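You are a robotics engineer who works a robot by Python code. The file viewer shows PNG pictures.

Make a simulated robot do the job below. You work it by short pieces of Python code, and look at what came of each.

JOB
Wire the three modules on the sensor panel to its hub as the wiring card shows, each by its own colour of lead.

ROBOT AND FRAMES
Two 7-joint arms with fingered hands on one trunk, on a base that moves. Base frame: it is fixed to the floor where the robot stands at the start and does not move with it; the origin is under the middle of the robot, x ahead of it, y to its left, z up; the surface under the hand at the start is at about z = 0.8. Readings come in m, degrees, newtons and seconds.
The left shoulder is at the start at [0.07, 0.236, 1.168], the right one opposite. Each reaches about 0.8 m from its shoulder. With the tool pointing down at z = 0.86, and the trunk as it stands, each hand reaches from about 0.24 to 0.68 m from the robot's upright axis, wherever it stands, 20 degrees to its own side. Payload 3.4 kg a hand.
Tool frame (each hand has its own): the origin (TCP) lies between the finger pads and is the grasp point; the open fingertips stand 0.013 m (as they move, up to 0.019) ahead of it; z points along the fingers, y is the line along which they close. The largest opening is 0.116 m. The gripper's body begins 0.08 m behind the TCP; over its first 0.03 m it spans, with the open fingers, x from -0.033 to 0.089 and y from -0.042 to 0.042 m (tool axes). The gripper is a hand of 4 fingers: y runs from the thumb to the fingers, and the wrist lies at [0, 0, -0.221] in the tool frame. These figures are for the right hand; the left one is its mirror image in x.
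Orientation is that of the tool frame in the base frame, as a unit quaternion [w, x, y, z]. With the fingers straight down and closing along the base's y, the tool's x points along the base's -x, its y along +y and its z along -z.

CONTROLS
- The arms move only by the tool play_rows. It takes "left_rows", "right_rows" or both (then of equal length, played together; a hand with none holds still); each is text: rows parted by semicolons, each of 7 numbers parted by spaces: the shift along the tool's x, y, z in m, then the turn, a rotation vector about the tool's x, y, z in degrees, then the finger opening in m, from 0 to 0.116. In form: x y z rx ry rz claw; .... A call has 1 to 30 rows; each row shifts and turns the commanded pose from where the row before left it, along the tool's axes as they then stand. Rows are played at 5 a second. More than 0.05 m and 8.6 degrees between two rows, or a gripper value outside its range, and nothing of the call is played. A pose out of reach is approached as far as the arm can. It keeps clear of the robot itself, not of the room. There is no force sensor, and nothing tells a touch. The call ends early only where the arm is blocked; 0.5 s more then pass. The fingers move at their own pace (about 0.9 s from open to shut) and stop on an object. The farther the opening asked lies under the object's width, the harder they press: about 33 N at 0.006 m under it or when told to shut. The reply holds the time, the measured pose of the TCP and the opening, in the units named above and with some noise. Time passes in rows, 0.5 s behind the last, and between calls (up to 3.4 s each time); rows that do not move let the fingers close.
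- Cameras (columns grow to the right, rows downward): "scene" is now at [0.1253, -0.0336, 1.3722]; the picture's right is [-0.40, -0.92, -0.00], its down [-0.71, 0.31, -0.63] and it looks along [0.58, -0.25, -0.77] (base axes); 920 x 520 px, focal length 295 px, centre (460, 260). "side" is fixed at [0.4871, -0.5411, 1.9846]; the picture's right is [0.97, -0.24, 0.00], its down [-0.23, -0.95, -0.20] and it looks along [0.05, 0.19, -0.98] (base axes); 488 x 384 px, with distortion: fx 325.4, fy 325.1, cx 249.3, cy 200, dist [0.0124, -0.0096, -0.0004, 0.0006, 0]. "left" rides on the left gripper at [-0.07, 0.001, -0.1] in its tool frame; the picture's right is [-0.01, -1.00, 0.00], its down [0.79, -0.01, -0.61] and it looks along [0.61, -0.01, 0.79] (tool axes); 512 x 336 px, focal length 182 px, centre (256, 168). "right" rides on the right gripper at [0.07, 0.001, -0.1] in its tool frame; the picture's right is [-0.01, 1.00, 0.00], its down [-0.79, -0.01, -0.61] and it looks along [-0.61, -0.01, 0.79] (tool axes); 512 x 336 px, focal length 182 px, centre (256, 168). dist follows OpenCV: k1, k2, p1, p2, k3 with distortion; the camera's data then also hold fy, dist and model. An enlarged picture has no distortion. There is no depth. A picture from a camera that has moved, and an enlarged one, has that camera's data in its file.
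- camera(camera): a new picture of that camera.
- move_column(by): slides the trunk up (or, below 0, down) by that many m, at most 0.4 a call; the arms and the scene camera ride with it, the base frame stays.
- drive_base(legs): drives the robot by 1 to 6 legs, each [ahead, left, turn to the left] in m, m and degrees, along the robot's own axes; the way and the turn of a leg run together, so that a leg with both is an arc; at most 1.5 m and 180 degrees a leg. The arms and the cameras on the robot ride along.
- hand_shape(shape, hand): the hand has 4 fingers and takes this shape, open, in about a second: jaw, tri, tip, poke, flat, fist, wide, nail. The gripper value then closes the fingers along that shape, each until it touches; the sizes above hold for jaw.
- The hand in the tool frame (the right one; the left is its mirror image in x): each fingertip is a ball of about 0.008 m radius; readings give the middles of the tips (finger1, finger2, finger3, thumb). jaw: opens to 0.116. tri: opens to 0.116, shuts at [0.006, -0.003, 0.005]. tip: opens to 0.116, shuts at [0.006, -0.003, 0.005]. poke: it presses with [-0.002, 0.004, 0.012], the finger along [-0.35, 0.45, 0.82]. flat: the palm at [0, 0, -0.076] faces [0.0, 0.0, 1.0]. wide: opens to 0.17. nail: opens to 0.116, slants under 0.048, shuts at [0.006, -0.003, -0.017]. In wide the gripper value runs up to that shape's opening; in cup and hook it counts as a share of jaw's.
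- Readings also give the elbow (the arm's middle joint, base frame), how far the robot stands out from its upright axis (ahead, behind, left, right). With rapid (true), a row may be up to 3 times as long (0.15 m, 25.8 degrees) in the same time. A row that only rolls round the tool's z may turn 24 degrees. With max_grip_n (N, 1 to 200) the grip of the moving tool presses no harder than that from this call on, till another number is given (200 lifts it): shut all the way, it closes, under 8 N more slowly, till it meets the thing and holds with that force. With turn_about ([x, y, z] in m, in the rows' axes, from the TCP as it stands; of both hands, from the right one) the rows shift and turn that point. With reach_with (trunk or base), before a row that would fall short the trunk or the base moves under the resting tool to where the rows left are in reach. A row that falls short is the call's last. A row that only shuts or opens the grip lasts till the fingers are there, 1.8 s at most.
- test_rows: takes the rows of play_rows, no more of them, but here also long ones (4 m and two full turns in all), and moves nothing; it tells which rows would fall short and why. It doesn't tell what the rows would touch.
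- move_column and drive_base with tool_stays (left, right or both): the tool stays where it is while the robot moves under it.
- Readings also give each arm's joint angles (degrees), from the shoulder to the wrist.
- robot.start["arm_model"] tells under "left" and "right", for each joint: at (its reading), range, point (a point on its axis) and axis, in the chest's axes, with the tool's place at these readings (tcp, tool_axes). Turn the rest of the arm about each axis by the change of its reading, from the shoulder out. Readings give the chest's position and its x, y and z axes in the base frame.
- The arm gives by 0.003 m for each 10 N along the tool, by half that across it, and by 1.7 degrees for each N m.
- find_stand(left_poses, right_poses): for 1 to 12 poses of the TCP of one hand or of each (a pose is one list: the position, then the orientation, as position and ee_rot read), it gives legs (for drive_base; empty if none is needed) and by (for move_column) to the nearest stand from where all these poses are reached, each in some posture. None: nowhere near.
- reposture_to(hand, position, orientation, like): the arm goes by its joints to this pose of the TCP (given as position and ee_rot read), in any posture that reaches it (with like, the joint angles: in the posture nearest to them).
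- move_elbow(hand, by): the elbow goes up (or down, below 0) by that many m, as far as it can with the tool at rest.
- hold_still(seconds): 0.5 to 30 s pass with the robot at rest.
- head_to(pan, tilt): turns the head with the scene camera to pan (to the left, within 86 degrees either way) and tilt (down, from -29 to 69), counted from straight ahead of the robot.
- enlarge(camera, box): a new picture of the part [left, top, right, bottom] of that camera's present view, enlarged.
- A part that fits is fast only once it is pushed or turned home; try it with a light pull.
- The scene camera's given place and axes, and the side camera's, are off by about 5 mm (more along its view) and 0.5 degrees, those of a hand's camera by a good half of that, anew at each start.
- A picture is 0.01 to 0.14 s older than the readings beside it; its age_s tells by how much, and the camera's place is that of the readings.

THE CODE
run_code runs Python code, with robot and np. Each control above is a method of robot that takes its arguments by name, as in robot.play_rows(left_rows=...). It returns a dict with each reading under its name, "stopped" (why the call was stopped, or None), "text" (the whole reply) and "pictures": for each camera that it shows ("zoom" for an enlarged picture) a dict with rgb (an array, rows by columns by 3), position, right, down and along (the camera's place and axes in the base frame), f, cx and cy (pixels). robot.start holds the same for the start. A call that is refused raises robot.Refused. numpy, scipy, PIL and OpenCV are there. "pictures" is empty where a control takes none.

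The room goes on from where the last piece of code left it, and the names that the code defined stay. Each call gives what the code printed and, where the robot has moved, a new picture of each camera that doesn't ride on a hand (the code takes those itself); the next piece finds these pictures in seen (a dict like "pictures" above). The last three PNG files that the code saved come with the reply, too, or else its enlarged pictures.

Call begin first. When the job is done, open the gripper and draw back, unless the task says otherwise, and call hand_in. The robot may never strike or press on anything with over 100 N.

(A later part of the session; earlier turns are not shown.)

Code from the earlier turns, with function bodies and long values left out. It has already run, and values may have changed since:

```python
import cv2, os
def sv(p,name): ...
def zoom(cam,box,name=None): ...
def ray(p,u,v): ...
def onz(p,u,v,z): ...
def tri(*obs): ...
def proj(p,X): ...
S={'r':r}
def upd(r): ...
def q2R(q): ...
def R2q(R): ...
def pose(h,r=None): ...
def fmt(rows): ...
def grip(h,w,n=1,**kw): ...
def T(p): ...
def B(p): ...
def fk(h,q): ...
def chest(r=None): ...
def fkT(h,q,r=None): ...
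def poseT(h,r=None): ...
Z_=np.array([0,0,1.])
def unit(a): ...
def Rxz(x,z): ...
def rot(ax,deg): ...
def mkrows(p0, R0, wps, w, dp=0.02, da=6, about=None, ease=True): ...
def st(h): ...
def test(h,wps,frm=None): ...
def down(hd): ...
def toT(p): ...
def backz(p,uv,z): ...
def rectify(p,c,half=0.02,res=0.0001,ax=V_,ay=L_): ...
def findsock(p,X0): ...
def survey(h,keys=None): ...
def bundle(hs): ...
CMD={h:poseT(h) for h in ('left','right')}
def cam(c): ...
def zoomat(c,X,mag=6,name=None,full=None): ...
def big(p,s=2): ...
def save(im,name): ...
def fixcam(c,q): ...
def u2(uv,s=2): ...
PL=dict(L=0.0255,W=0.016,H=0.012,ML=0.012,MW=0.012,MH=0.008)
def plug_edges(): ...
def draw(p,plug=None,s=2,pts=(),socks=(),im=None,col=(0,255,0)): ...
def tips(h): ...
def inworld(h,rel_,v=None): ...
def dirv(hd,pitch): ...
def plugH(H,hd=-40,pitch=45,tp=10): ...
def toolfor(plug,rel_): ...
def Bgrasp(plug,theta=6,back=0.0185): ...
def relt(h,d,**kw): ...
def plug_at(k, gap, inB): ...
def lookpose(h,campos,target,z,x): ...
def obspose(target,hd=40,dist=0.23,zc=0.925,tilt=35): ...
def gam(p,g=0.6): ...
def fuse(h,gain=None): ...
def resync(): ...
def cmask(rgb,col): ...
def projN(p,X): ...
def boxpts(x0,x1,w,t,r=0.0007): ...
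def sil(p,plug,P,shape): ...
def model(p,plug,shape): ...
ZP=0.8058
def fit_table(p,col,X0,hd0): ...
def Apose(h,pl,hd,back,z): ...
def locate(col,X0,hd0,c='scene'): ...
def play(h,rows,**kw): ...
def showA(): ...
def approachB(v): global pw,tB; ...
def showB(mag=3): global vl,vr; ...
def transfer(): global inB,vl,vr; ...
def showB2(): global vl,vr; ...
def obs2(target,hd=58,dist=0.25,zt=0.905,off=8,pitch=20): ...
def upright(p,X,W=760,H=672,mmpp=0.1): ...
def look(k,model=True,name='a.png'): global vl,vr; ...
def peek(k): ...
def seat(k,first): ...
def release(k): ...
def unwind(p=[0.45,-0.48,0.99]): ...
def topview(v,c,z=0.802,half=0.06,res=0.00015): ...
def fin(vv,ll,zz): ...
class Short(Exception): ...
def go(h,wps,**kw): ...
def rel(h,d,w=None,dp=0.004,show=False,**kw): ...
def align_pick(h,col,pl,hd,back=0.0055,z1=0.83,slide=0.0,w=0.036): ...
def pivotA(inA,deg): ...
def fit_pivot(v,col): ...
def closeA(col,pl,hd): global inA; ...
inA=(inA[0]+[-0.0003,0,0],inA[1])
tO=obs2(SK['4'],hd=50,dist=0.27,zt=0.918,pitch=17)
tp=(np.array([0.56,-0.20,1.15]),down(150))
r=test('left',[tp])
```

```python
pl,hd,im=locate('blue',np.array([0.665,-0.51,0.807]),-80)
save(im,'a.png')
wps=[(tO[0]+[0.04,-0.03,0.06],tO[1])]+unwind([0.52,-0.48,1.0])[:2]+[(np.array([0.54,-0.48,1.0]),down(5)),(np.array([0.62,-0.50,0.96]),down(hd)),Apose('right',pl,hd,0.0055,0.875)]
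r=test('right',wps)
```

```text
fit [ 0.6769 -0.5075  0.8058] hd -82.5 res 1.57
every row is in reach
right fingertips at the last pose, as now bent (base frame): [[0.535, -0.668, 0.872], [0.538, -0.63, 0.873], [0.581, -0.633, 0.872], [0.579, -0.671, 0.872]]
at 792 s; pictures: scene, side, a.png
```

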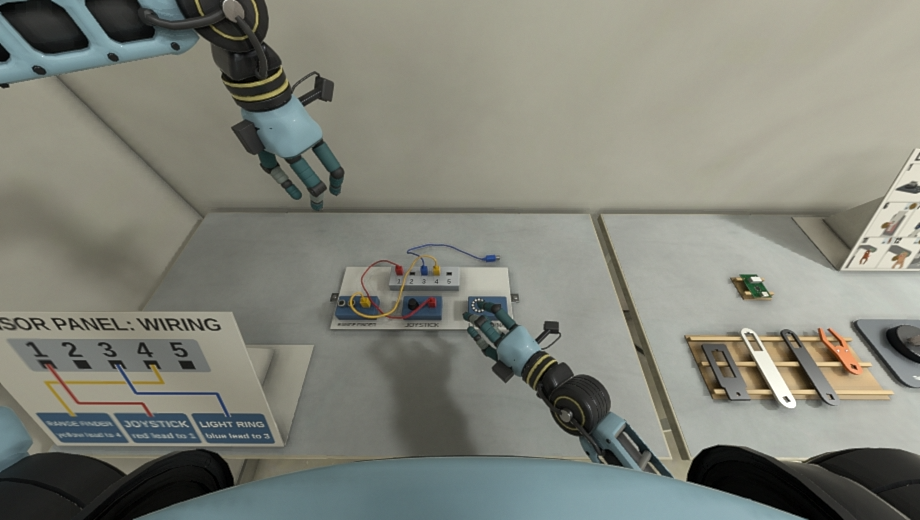

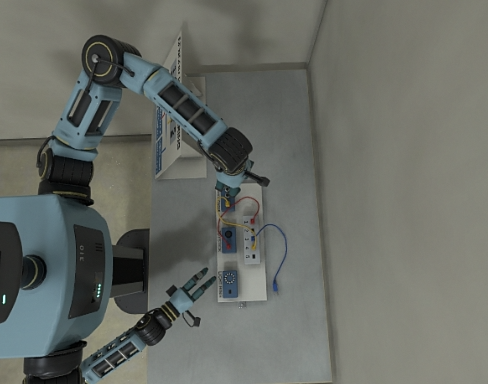

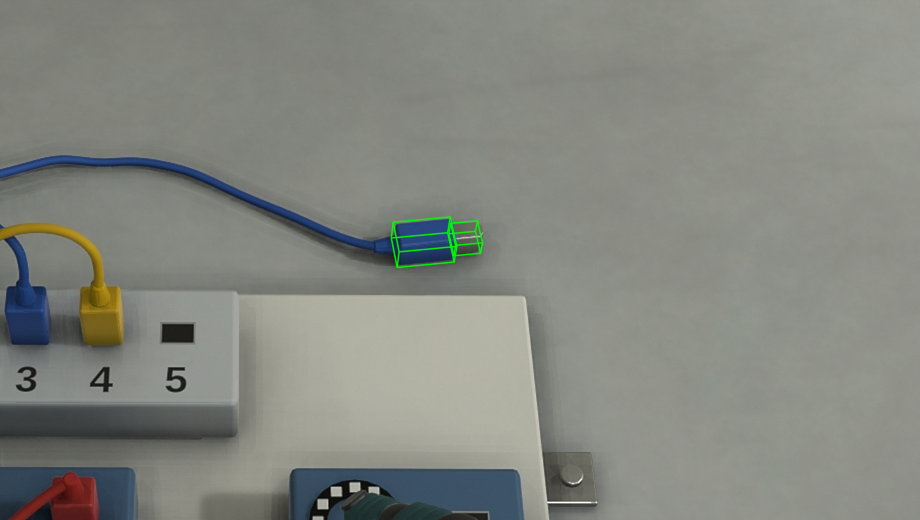

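```python
go('right',wps[0])
go('right',wps[1:4])
st('right')
go('right',wps[4:],w=0.036)
upd(robot.hold_still(seconds=0.5))
v=zoomat('right',pl[0]-0.008*pl[1][:,0],mag=3)
save(gam(v)['rgb'],'a.png')
```

```text
right p [ 0.4949 -0.4851  0.9785] x [ 0.667 -0.745 -0.001] z [ 0.713  0.64  -0.287] w 0.0274 q [-31.4, 23.6, -14.4, 138.1, -141.7, 30.7, -27.1] elb [ 0.067 -0.762  1.01 ] chest z 1.2447
   err mm [-0.  -0.3  0.5] deg [0.35 0.12 0.08]
right p [ 0.54   -0.4798  1.0002] x [0.997 0.083 0.   ] z [ 0.    -0.002 -1.   ] w 0.0275 q [66.8, 25.6, -67.6, 102.2, -108.7, 105.3, -24.0] elb [ 0.416 -0.751  1.153] chest z 1.2428
   err mm [-0.   0.2  0.2] deg [-0.11  0.01  0.22]
right p [ 0.54   -0.4798  1.0002] x [0.997 0.083 0.   ] z [ 0.    -0.002 -1.   ] w 0.0275 q [66.8, 25.6, -67.6, 102.2, -108.7, 105.3, -24.0] elb [ 0.416 -0.751  1.153] chest z 1.2428
right p [ 0.6787 -0.5209  0.8749] x [ 0.128 -0.992 -0.001] z [-0.002  0.001 -1.   ] w 0.0353 q [66.0, 12.8, -73.2, 52.9, -115.2, 84.3, 31.4] elb [ 0.424 -0.689  1.14 ] chest z 1.242
   err mm [ 0.1  0.  -0.1] deg [-0.08 -0.08  0.1 ]
at 805 s; pictures: scene, side, a.png
```

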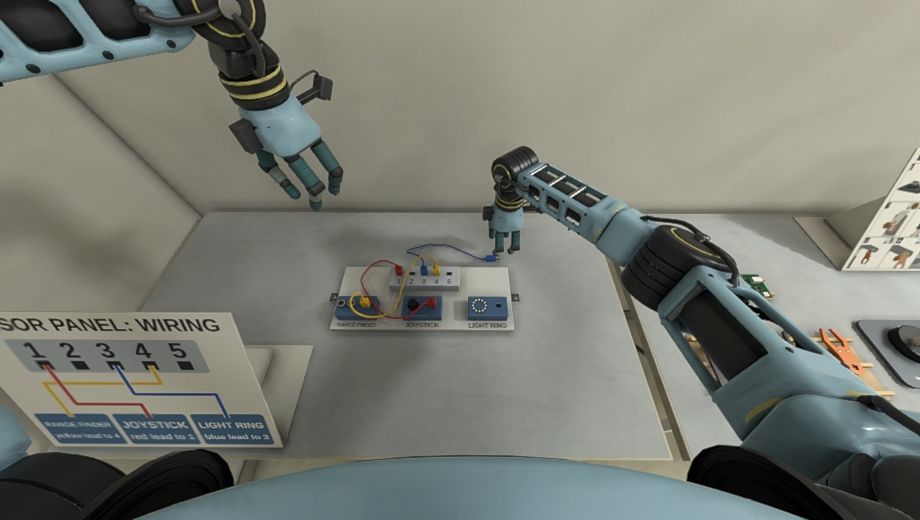

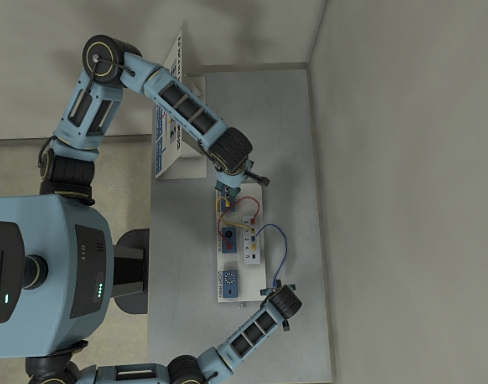

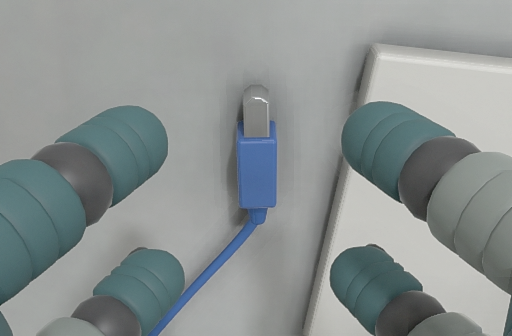

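```python
PL0=dict(PL); ZP0=ZP
def narrow(on):
    global ZP
    if on: PL.update(W=0.012,H=0.016,MW=0.008,MH=0.012); ZP=ZP0+0.002
    else: PL.update(PL0); ZP=ZP0
narrow(True)
pl,hd=fit_table(v,'blue',pl[0],hd)
go('right',Apose('right',pl,hd,0.012,0.845),w=0.05,dp=0.012); upd(robot.hold_still(seconds=0.5))
v=zoomat('right',pl[0]-0.008*pl[1][:,0],mag=3)
pl,hd=fit_table(v,'blue',pl[0],hd)
save(draw(gam(v),pl,s=2),'a.png')
print(S['r']['right_fingertips'])
for j in robot.start['arm_model']['left'] if isinstance(robot.start['arm_model']['left'],list) else robot.start['arm_model']['left'].items(): print(j)
```

```text
fit [ 0.6787 -0.5133  0.8078] hd -80.0 res 0.45
right p [ 0.6801 -0.5202  0.8441] x [ 0.169 -0.986  0.001] z [ 0.002 -0.001 -1.   ] w 0.049 q [64.4, 10.1, -74.5, 47.0, -115.8, 80.2, 26.9] elb [ 0.421 -0.678  1.131] chest z 1.242
   err mm [ 0.2 -0.  -0.9] deg [0.08 0.08 0.3 ]
fit [ 0.6786 -0.5132  0.8078] hd -80.0 res 0.44
[[0.0194, 0.0317, 0.005], [-0.0198, 0.0329, 0.0036], [-0.0186, -0.0335, 0.0054], [0.019, -0.0335, 0.0051]]
('at', [106.97, -4.92, -85.83, 52.61, -77.99, 102.16, -30.54])
('range', [[-66.0, 170.0], [-23.0, 147.0], [-147.0, 147.0], [2.0, 144.0], [-164.0, 164.0], [-115.0, 115.0], [-172.0, 172.0]])
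('point', [[0.0676, 0.1712, -0.0001], [0.0676, 0.2381, -0.0002], [0.1457, 0.2311, 0.0239], [0.3251, 0.1862, 0.0812], [0.3968, 0.1199, 0.1079], [0.4992, -0.0537, 0.1522], [0.4994, -0.0539, 0.0972]])
('axis', [[0.0, -1.0, 0.0017], [-0.2938, 0.0016, 0.9559], [-0.9523, 0.0854, -0.2928], [0.287, -0.074, -0.9551], [-0.4963, 0.8413, -0.2144], [0.8611, 0.5084, 0.0016], [-0.0033, 0.0025, 1.0]])
('slides', [False, False, False, False, False, False, False])
('tcp', [0.4999, -0.0543, -0.0692])
('tool_axes', [[-1.0, -0.0003, -0.0033], [-0.0003, 1.0, -0.0025], [0.0033, -0.0025, -1.0]])
at 807 s; pictures: scene, side, a.png
```

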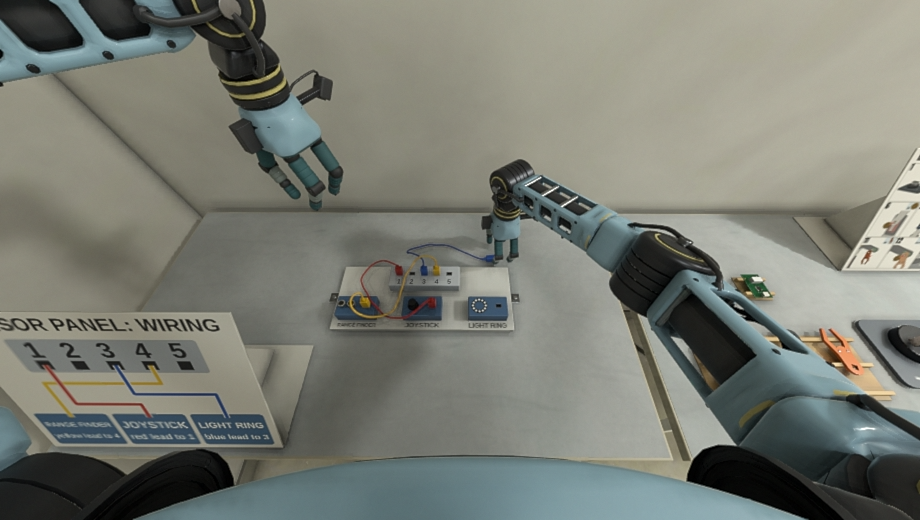

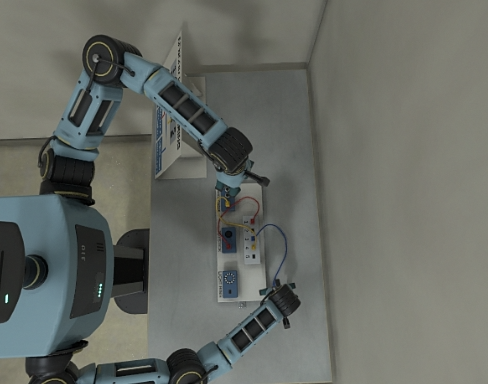

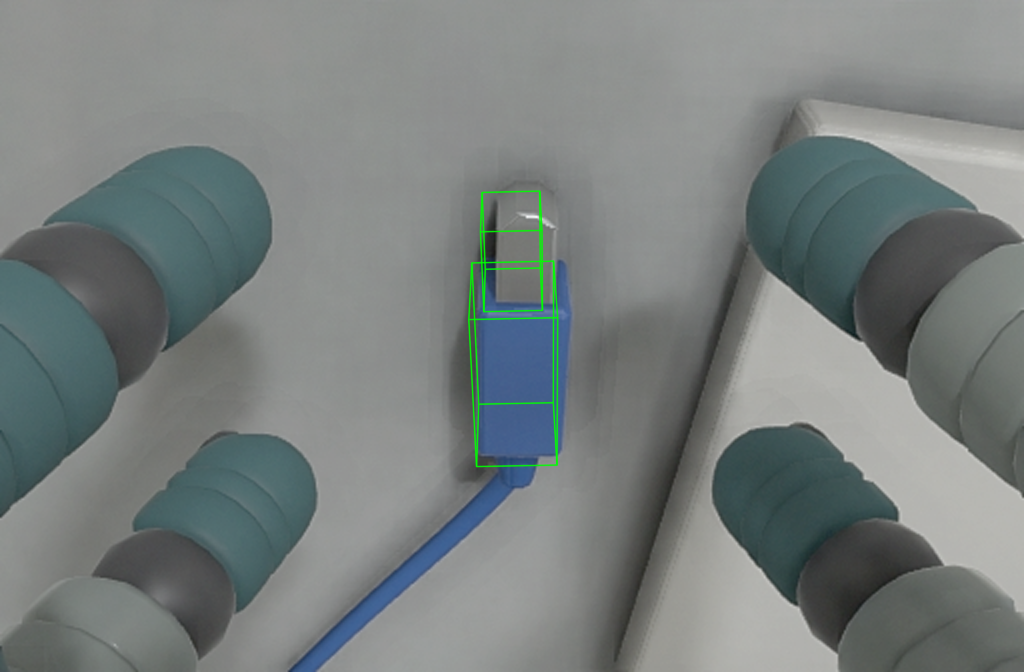

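```python
hd=-82; a=dirv(hd,0); Rr=down(hd); n=-Rr[:,1]
front=np.array([0.6773,-0.5147,0.80]); piv=front-0.012*a+0.006*n
off=Rr@np.array([-0.019,0.028,0.0045])
def ball(x,z): return (piv+n*x/1000+Z_*z/1000-off,Rr)
path=[ball(-24,35),ball(-24,10.5),ball(-18.5,10.5),ball(-14.7,16.9),ball(-8.7,22.3),ball(-1,25.5),ball(5,25.5),ball(5,45)]
r=test('right',path)
if 'every row' in r['text']:
    go('right',path[0],w=0.04,dp=0.008)
    go('right',path[1],dp=0.004); upd(robot.hold_still(seconds=0.5))
    print([ (np.array([(t-piv)@n,(t-piv)@a,t[2]-0.8])*1000).round(1) for t in tips('right')])
    v=zoomat('right',piv,mag=3); save(gam(v)['rgb'],'a.png')
```

```text
right hand would fall short: row 6, 7 (row 6: the arm is stretched; short by 0.011 m and 0.0 degrees; the last pose is in reach with the trunk moved by -0.05 m; with reach_with the robot looks for a place from which the rows are in reach)
right fingertips at the last pose, as now bent (base frame): [[0.561, -0.671, 0.845], [0.563, -0.633, 0.846], [0.628, -0.637, 0.845], [0.626, -0.675, 0.845]]
at 807 s; pictures: scene, side
```

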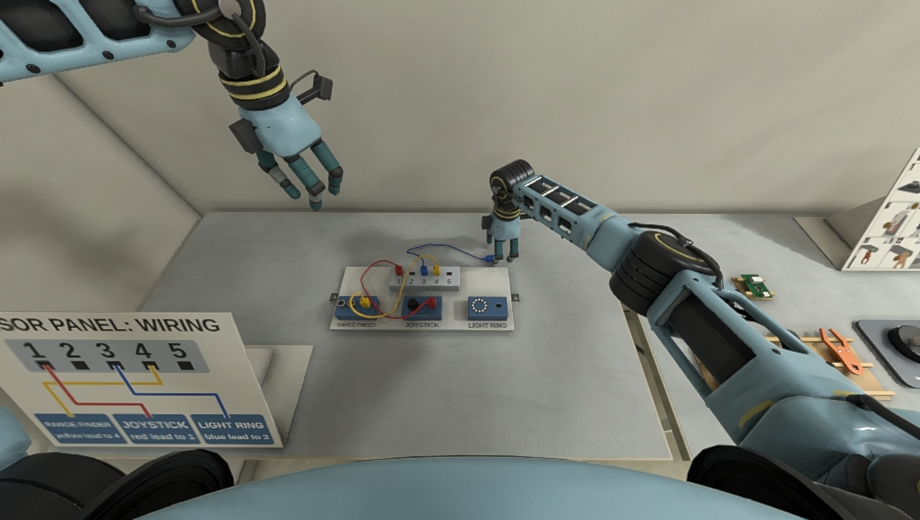

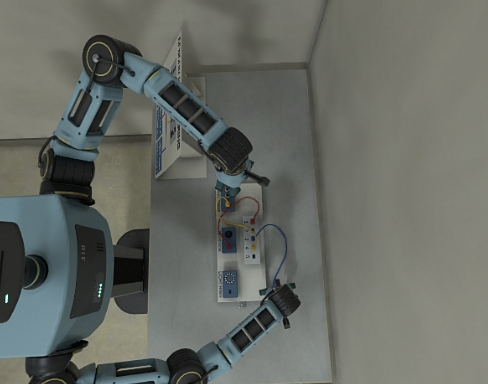

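```python
rel('right',[-0.05,0,0.07],dp=0.012)
r=robot.drive_base(legs=[[0.05,0,0]]); upd(r); print(r['stopped']); resync()
st('left'); st('right')
go('right',Apose('right',pl,hd,0.012,0.845),w=0.04,dp=0.012); upd(robot.hold_still(seconds=0.5))
v=zoomat('right',pl[0]-0.008*pl[1][:,0],mag=3)
pl=(np.array([0.6773,-0.5147,ZP]),rot(Z_,-82))
m=(cmask(v['rgb'],'blue')*255).astype(np.uint8)
save(np.hstack([draw(gam(v),pl,s=2),np.dstack([cv2.resize(m,None,fx=2,fy=2)]*3)]),'a.png')
```

```text
None
robot [ 0.1458 -0.4264] 1.0
left p [ 0.6079 -0.1995  1.1505] x [-0.867  0.499 -0.002] z [ 0.002 -0.    -1.   ] w 0.0265 q [135.2, 45.5, -123.8, 100.9, -60.4, 86.1, -75.8] elb [ 0.37  -0.006  1.379] chest z 1.2425
right p [ 0.6782 -0.5192  0.9155] x [ 0.169 -0.986  0.003] z [ 0.003 -0.002 -1.   ] w 0.0491 q [65.5, 23.6, -72.6, 77.5, -113.6, 91.5, 41.3] elb [ 0.461 -0.74   1.14 ] chest z 1.2425
right p [ 0.6822 -0.5202  0.8443] x [ 0.137 -0.991 -0.003] z [-0.003  0.002 -1.   ] w 0.0401 q [60.3, 20.5, -75.5, 69.0, -116.8, 83.0, 39.5] elb [ 0.456 -0.725  1.114] chest z 1.241
   err mm [ 2.3 -0.2 -0.7] deg [-0.17 -0.16  0.13]
at 814 s; pictures: scene, side
```

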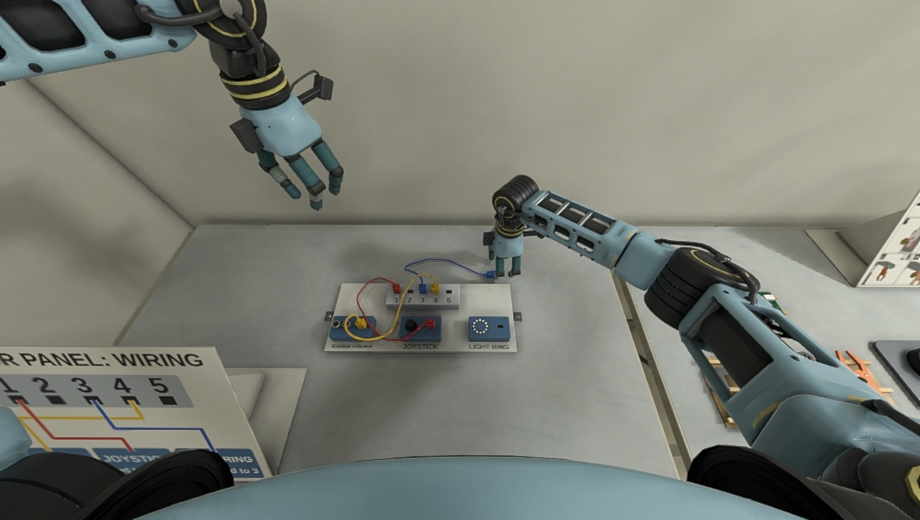

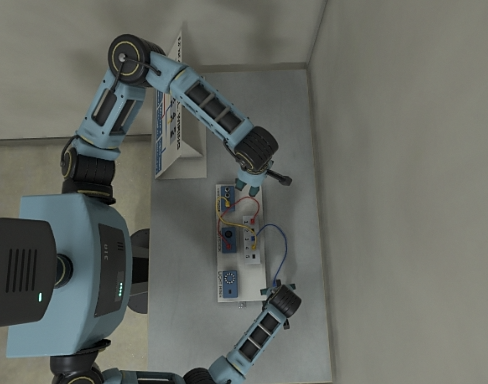

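```python
i1=draw(gam(v),pl,s=2)[:,212:812]; i2=np.dstack([cv2.resize(m,None,fx=2,fy=2)]*3)[:,212:812]
save(np.hstack([i1,i2]),'b.png')
hsv=cv2.cvtColor(v['rgb'],cv2.COLOR_RGB2HSV); print(hsv[170:200:6,250:275:6].reshape(-1,3)[:12])
```

```text
[[110 177 114]
 [110 181 113]
 [110 178 116]
 [110 178 113]
 [110 179 114]
 [111 177 111]
 [111 175 112]
 [111 174 114]
 [111 175 112]
 [110 176 113]
 [110 174 110]
 [111 175 111]]
at 814 s; pictures: b.png
```

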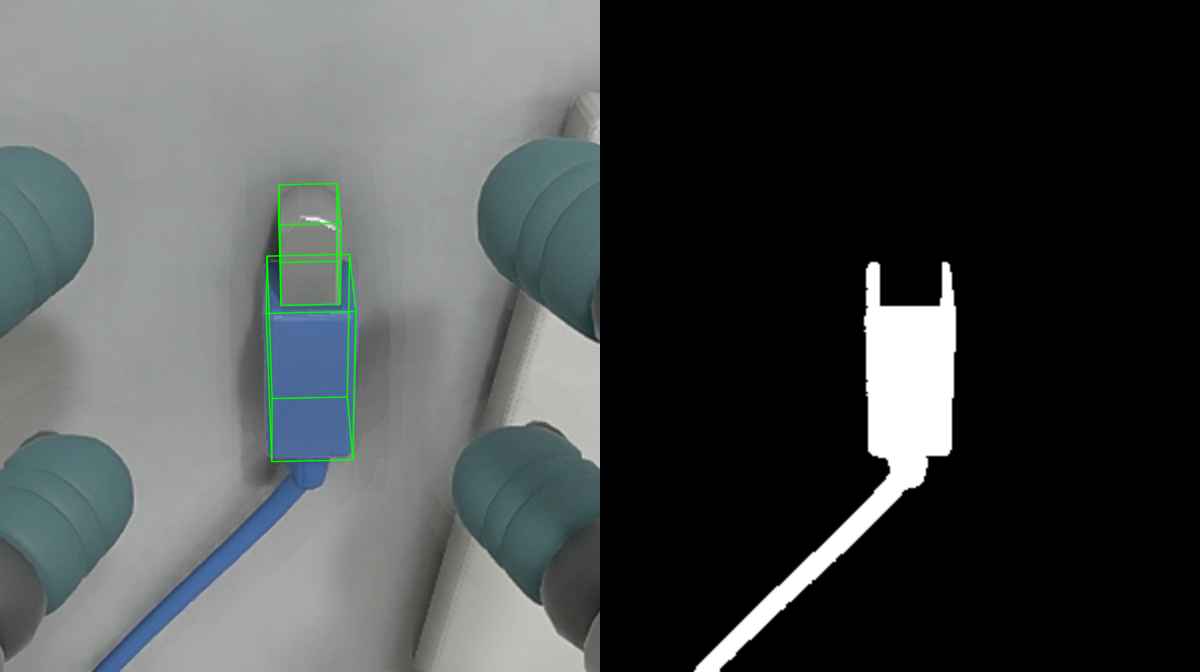

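```python
r=test('right',path)
if 'every row' in r['text']:
    go('right',path[0],w=0.04,dp=0.008)
    go('right',path[1],dp=0.004); upd(robot.hold_still(seconds=0.5))
    print([ (np.array([(t-piv)@n,(t-piv)@a,t[2]-0.8])*1000).round(1) for t in tips('right')], CMD['right'][0]-path[1][0])
    v=zoomat('right',piv,mag=3); save(draw(gam(v),pl,s=2),'a.png')
```

```text
every row is in reach
right fingertips at the last pose, as now bent (base frame): [[0.565, -0.671, 0.846], [0.567, -0.633, 0.845], [0.623, -0.637, 0.846], [0.62, -0.675, 0.845]]
right p [ 0.6884 -0.52    0.8399] x [ 0.137 -0.991 -0.003] z [-0.003  0.002 -1.   ] w 0.0401 q [60.5, 19.0, -75.5, 65.6, -116.8, 82.1, 37.8] elb [ 0.46  -0.719  1.116] chest z 1.241
   err mm [0.2 0.2 0.4] deg [-0.17 -0.16  0.13]
right p [ 0.6886 -0.5207  0.8146] x [ 0.137 -0.991 -0.003] z [-0.003  0.002 -1.   ] w 0.0401 q [58.9, 17.2, -76.5, 61.3, -117.6, 78.8, 36.3] elb [ 0.458 -0.71   1.108] chest z 1.241
   err mm [ 0.4 -0.5 -0.4] deg [-0.17 -0.16  0.13]
[array([-22.4,  38.1,  10.5]), array([-23. ,   0.6,   8.7]), array([32.5,  1.5, 10.1]), array([32.1, 38.4,  9.4])] [ 0.0001 -0.0001 -0.0001]
at 817 s; pictures: scene, side, a.png
```

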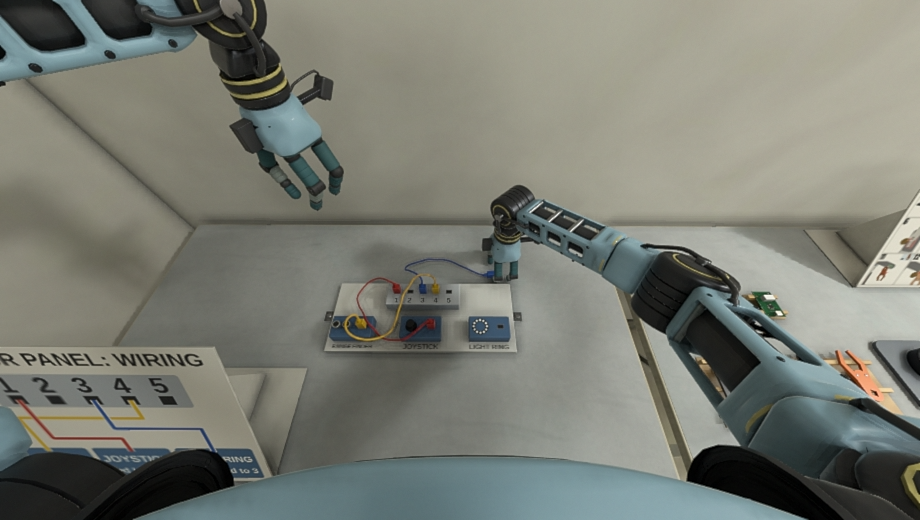

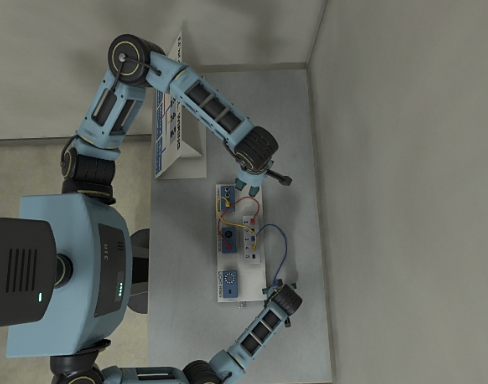

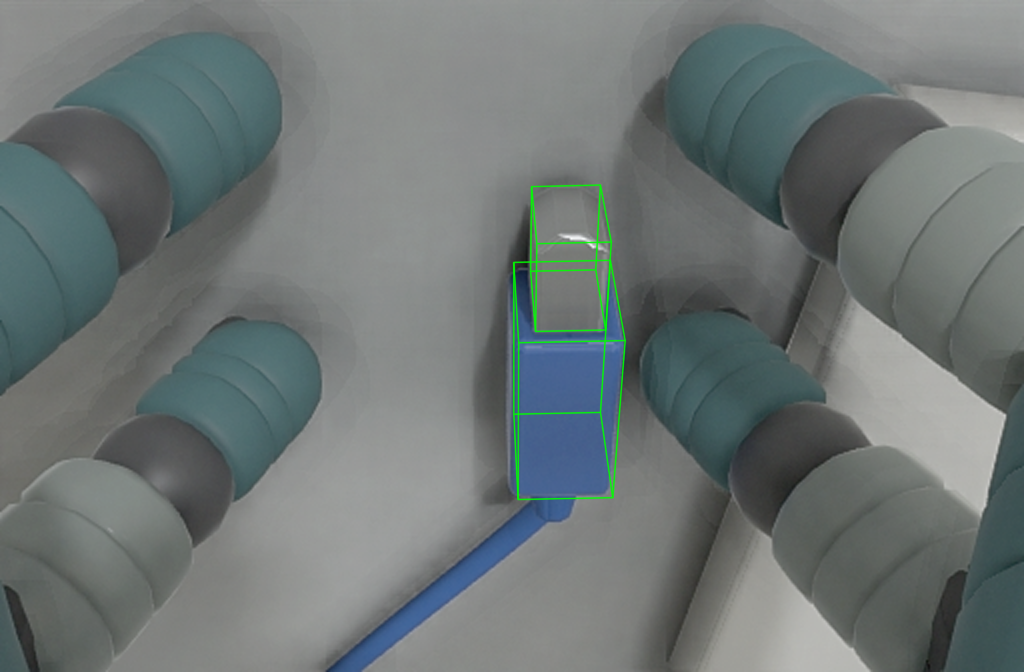

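```python
ims=[]
go('right',path[2:5],dp=0.002,gain=0,show=False)
ims.append(gam(zoomat('right',piv,mag=3))['rgb'])
go('right',path[5:7],dp=0.002,gain=0,show=False)
ims.append(gam(zoomat('right',piv,mag=3))['rgb'])
go('right',path[7],dp=0.004,gain=0,show=False); upd(robot.hold_still(seconds=0.5))
v=zoomat('right',piv,mag=3); ims.append(gam(v)['rgb'])
save(np.hstack(ims),'a.png')
```

```text
at 826 s; pictures: scene, side, a.png
```

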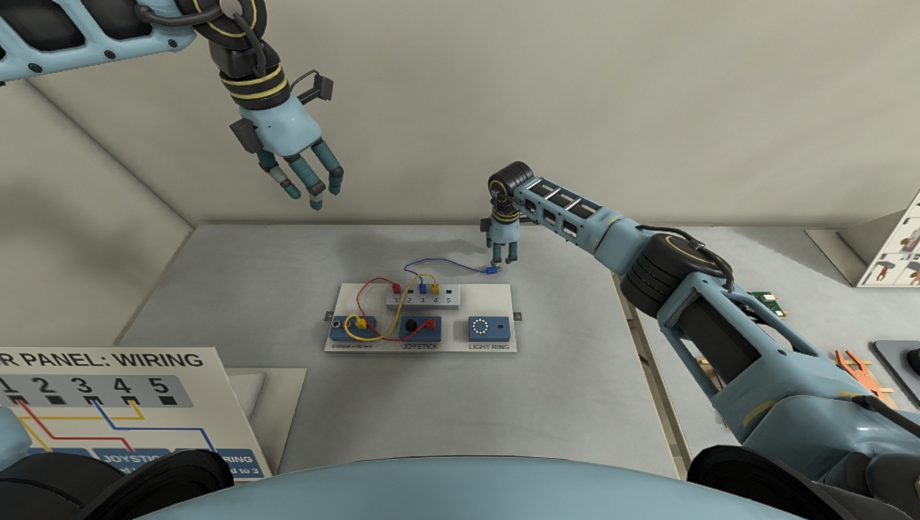

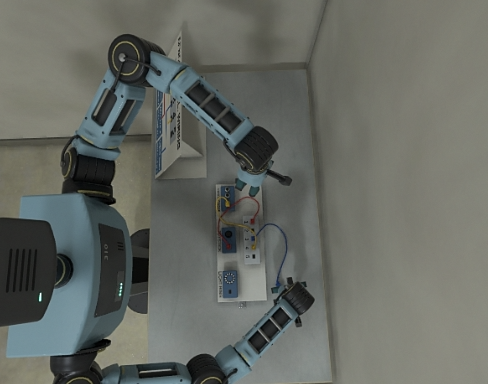

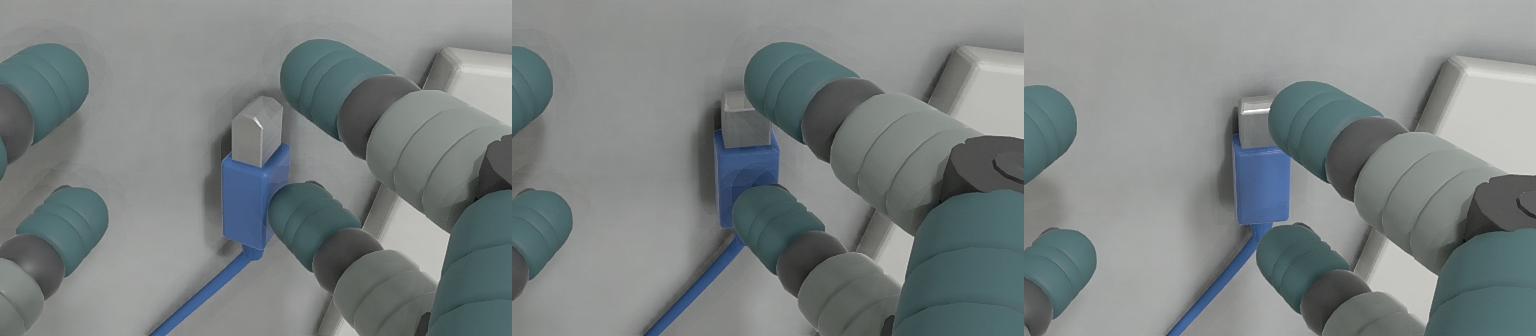

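```python
narrow(False)
pl=(np.array([0.687,-0.5145,ZP]),rot(Z_,-82)); hd=-82
go('right',Apose('right',pl,hd,0.0055,0.85),w=0.036,dp=0.012); upd(robot.hold_still(seconds=0.5))
v=zoomat('right',pl[0]-0.008*pl[1][:,0],mag=3); pl,hd=fit_table(v,'blue',pl[0],hd)
save(draw(gam(v),pl,s=2),'a.png')
```

```text
right p [ 0.6899 -0.527   0.8516] x [ 0.145 -0.989  0.007] z [ 0.005 -0.006 -1.   ] w 0.0355 q [61.5, 20.9, -75.7, 68.2, -116.4, 83.1, 38.1] elb [ 0.456 -0.725  1.121] chest z 1.241
   err mm [1.1 0.9 1.6] deg [ 0.26  0.4  -0.35]
fit [ 0.6918 -0.5132  0.8058] hd -77.3 res 0.25
at 828 s; pictures: scene, side, a.png
```

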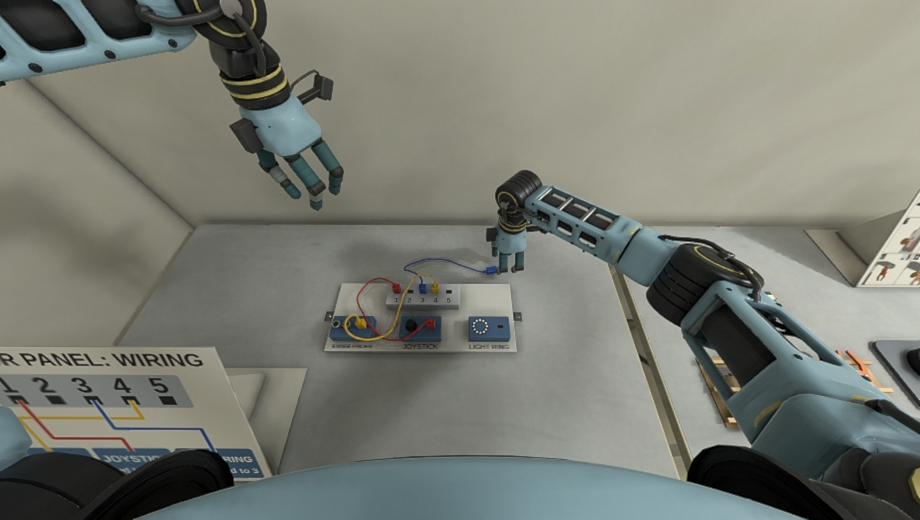

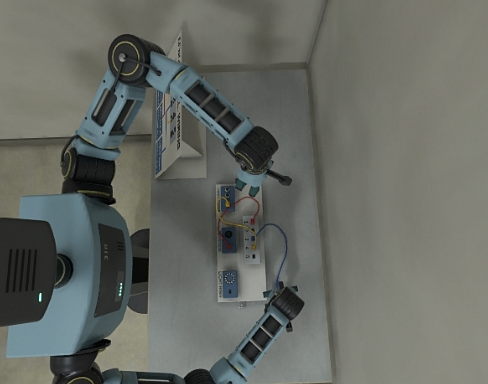

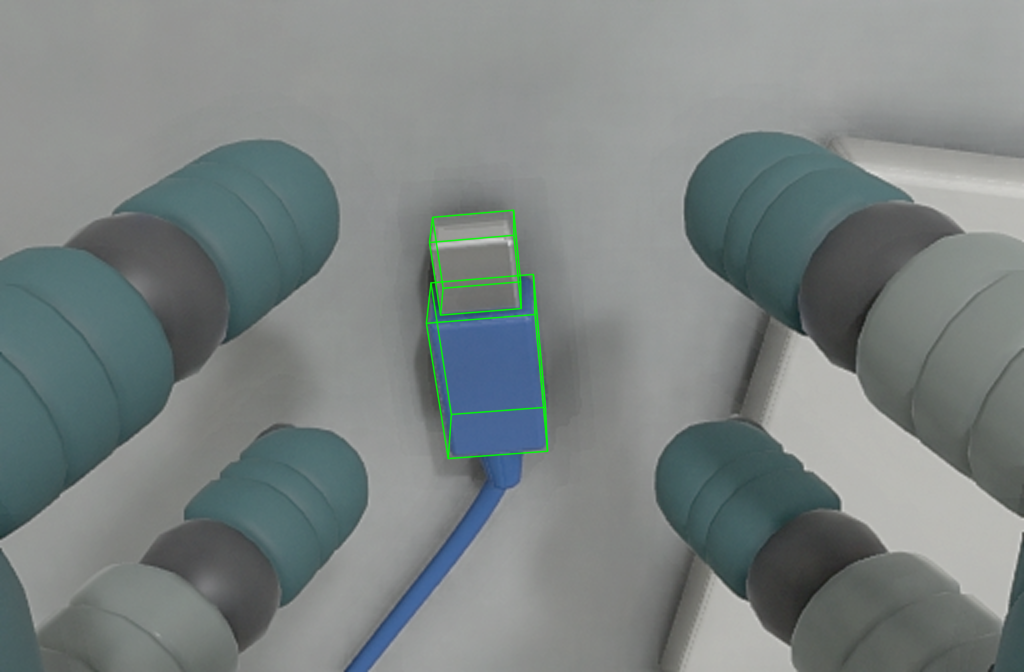

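```python
pl,hd,im=align_pick('right','blue',pl,hd)
save(im,'a.png')
print([ (np.array([(t-pl[0])@pl[1][:,0],(t-pl[0])@pl[1][:,1],t[2]-0.8])*1000).round(1) for t in tips('right')])
```

```text
fit [ 0.6918 -0.5132  0.8058] hd -77.0 res 0.28
move [  0.2   0.  -16.6] [-0.3 -0.1  0.4]
right p [ 0.6949 -0.5277  0.814 ] x [ 0.23  -0.973  0.004] z [-0.    -0.004 -1.   ] w 0.0359 q [59.9, 16.6, -77.5, 59.0, -116.9, 78.2, 29.8] elb [ 0.46  -0.706  1.11 ] chest z 1.241
   err mm [-0.  -1.2  0.6] deg [-0.09 -0.04 -0.19]
[array([ 34. , -26. ,   9.4]), array([ -3.8, -25.8,  10.4]), array([-4. , 25. ,  9.4]), array([33.9, 26. ,  9.5])]
at 831 s; pictures: scene, side, a.png
```

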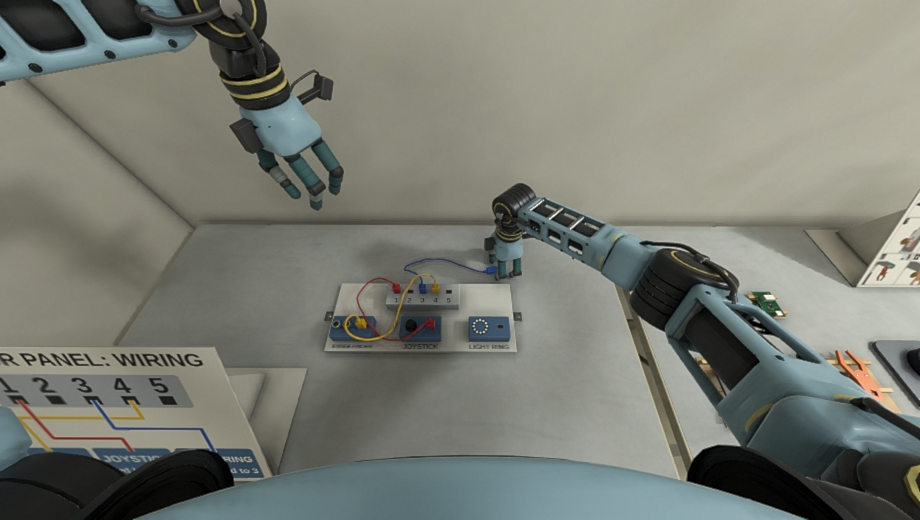

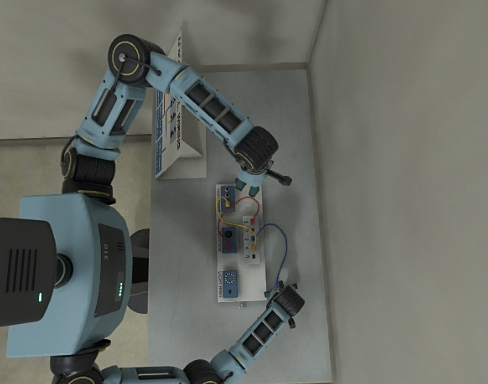

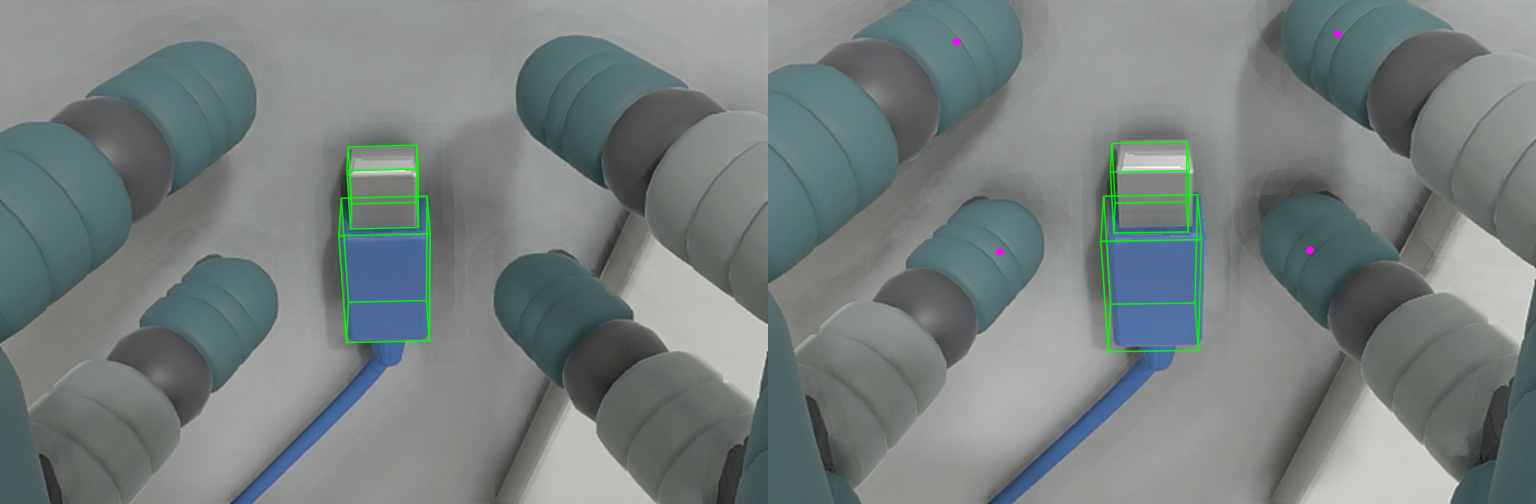

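```python
rel('right',-0.0009*pl[1][:,0],dp=0.001)
i0=closeA('blue',pl,hd)
v,i=showA(); save(np.hstack([i0,i]),'a.png')
pH=plugH([0.62,-0.50,1.02],hd=-50,pitch=35)
tA=toolfor(pH,inA)
r=test('right',[(CMD['right'][0]+[-0.02,0.0,0.07],CMD['right'][1]),tA])
tB_=Bgrasp(pH,back=0.0175); preB=(tB_[0]-0.07*tB_[1][:,2]-0.06*tB_[1][:,0],tB_[1])
r=test('left',[preB,tB_])
print(tA[0],tA[1][:,2],tB_[0],tB_[1][:,2],tB_[1][:,0])
```

```text
fit [ 0.692  -0.5132  0.8058] hd -76.5 res 0.32
inA [-0.013  -0.      0.0076] [ 0.2 -0.2 -0.3]
0.0142 [[0.019, 0.0014, -0.0004], [-0.0186, 0.013, 0.0031], [-0.0192, -0.0126, 0.0025], [0.019, -0.007, 0.0008]]
every row is in reach
right fingertips at the last pose, as now bent (base frame): [[0.507, -0.645, 1.001], [0.491, -0.612, 1.015], [0.501, -0.622, 1.035], [0.512, -0.648, 1.009]]
every row is in reach
left fingertips at the last pose, as now bent (base frame): [[0.527, -0.608, 1.059], [0.512, -0.594, 1.027], [0.478, -0.618, 1.032], [0.492, -0.63, 1.066]]
[ 0.6215 -0.5136  1.0136] [ 0.6903  0.7083 -0.1474] [ 0.6167 -0.4911  1.0485] [ 0.5755 -0.6576 -0.4861] [-0.4384  0.2537 -0.8622]
at 849 s; pictures: scene, side, a.png
```

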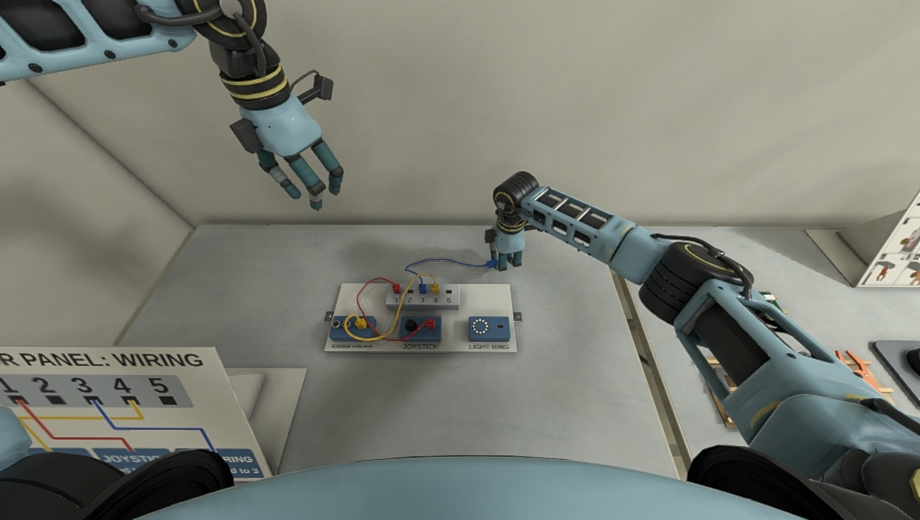

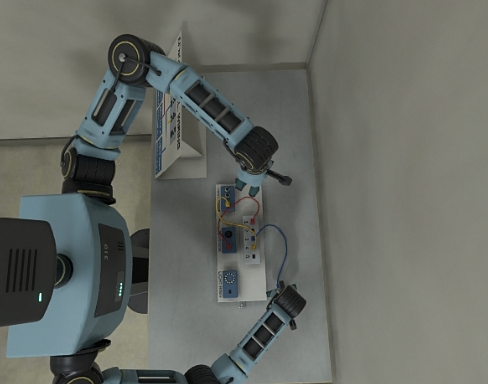

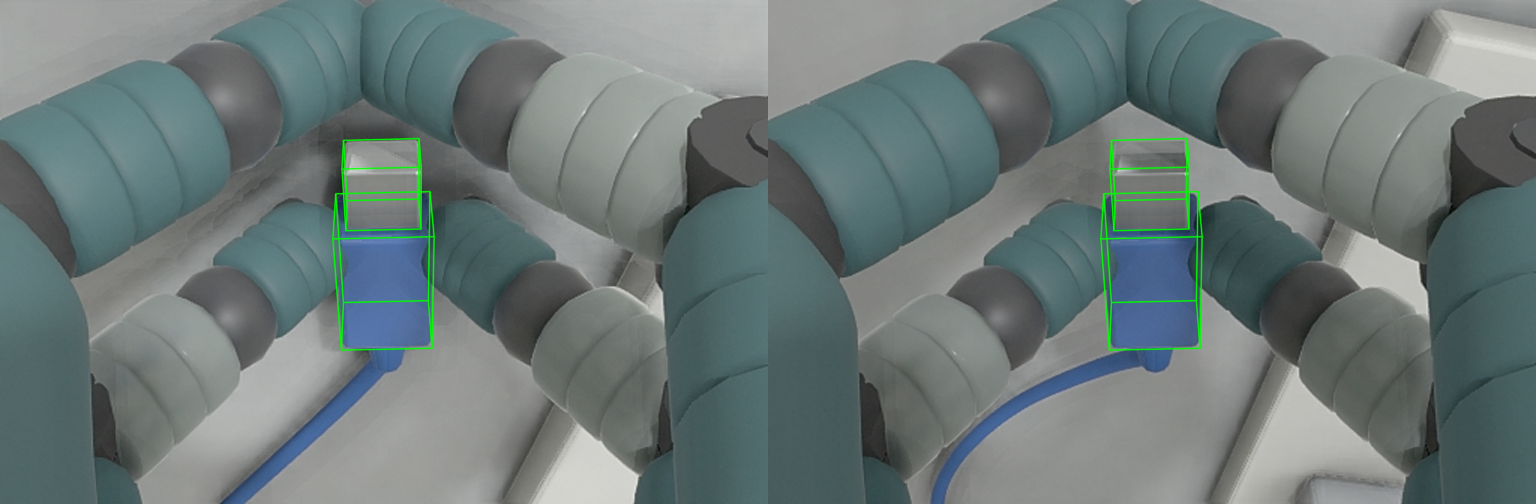

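```python
go('right',[(CMD['right'][0]+[-0.02,0.0,0.07],CMD['right'][1]),tA],dp=0.015,da=5)
upd(robot.hold_still(seconds=1.0))
v,i=showA()
z=zoomat('scene',pH[0],mag=4)
save(np.hstack([i,z['rgb'][8:512,76:844]]),'a.png')
```

```text
right p [ 0.6218 -0.5137  1.0128] x [ 0.523 -0.627 -0.577] z [ 0.689  0.71  -0.147] w 0.0142 q [0.0, 57.6, -32.8, 126.0, -157.5, 5.7, 58.5] elb [ 0.25 -0.88  1.08] chest z 1.2429
   err mm [ 0.3 -0.2 -0.8] deg [-0.04 -0.13 -0.  ]
at 859 s; pictures: scene, side, a.png
```

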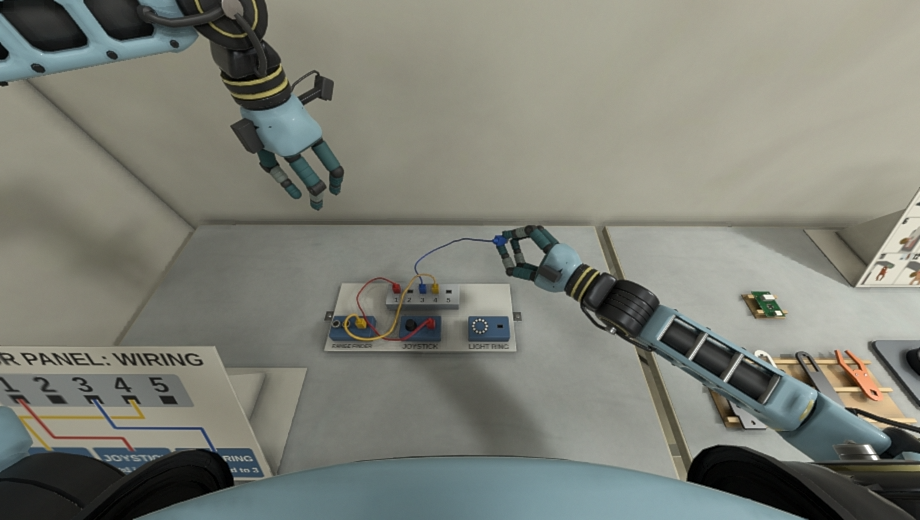

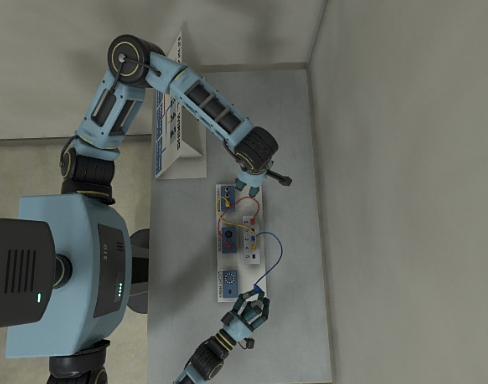

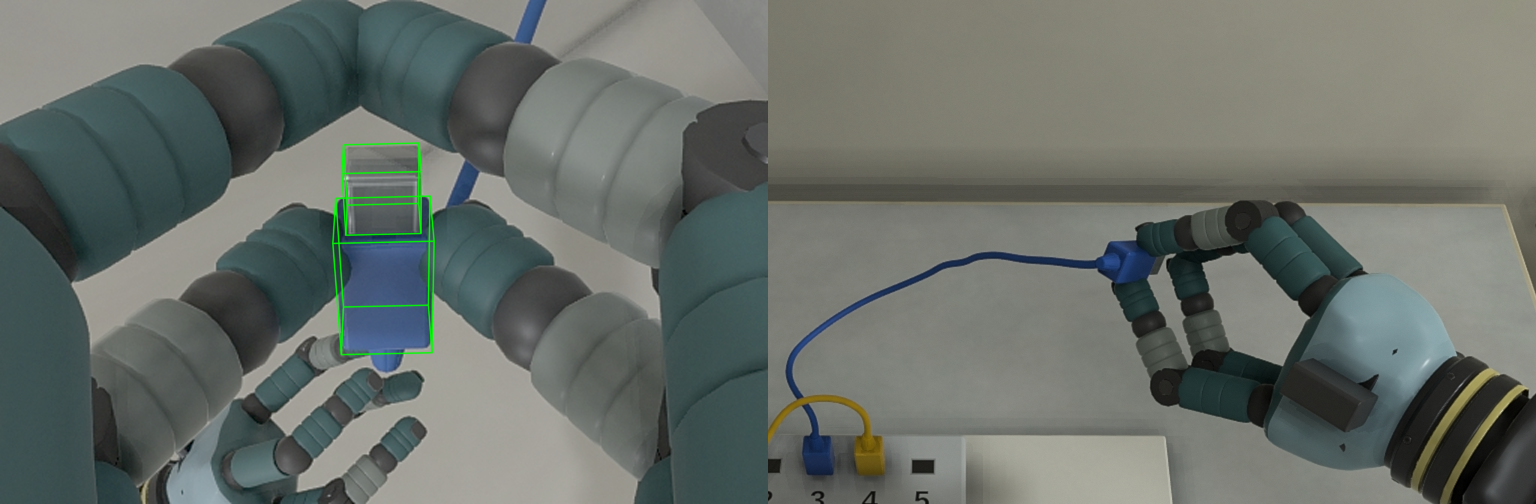

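```python
pH=plugH([0.69,-0.45,1.08],hd=-55,pitch=30)
tA=toolfor(pH,inA)
r1=test('right',[tA])
tB_=Bgrasp(pH,back=0.0175); preB=(tB_[0]-0.07*tB_[1][:,2]-0.06*tB_[1][:,0],tB_[1])
print(preB[0],poseT('left')[0])
if 'every row' in r1['text']:
    go('right',tA,dp=0.012,da=4); upd(robot.hold_still(seconds=1.0))
    r=test('left',[preB,tB_])
    v,i=showA()
    z=zoomat('scene',pH[0]+[0,0.03,-0.05],mag=3)
    save(np.hstack([i,z['rgb'][8:512,76:844]]),'a.png')
```

```text
every row is in reach
right fingertips at the last pose, as now bent (base frame): [[0.584, -0.612, 1.064], [0.571, -0.576, 1.074], [0.579, -0.586, 1.095], [0.588, -0.615, 1.071]]
[ 0.6706 -0.4009  1.1902] [ 0.6092 -0.2006  1.1496]
right p [ 0.6911 -0.4629  1.0748] x [ 0.496 -0.708 -0.502] z [ 0.755  0.638 -0.155] w 0.0142 q [14.4, 35.1, -31.6, 121.8, -152.5, 29.7, 42.5] elb [ 0.307 -0.803  1.024] chest z 1.2432
   err mm [0.4 1.1 0.2] deg [-0.07 -0.23 -0.11]
every row is in reach
left fingertips at the last pose, as now bent (base frame): [[0.606, -0.571, 1.12], [0.594, -0.559, 1.086], [0.557, -0.58, 1.092], [0.569, -0.59, 1.127]]
at 866 s; pictures: scene, side, a.png
```

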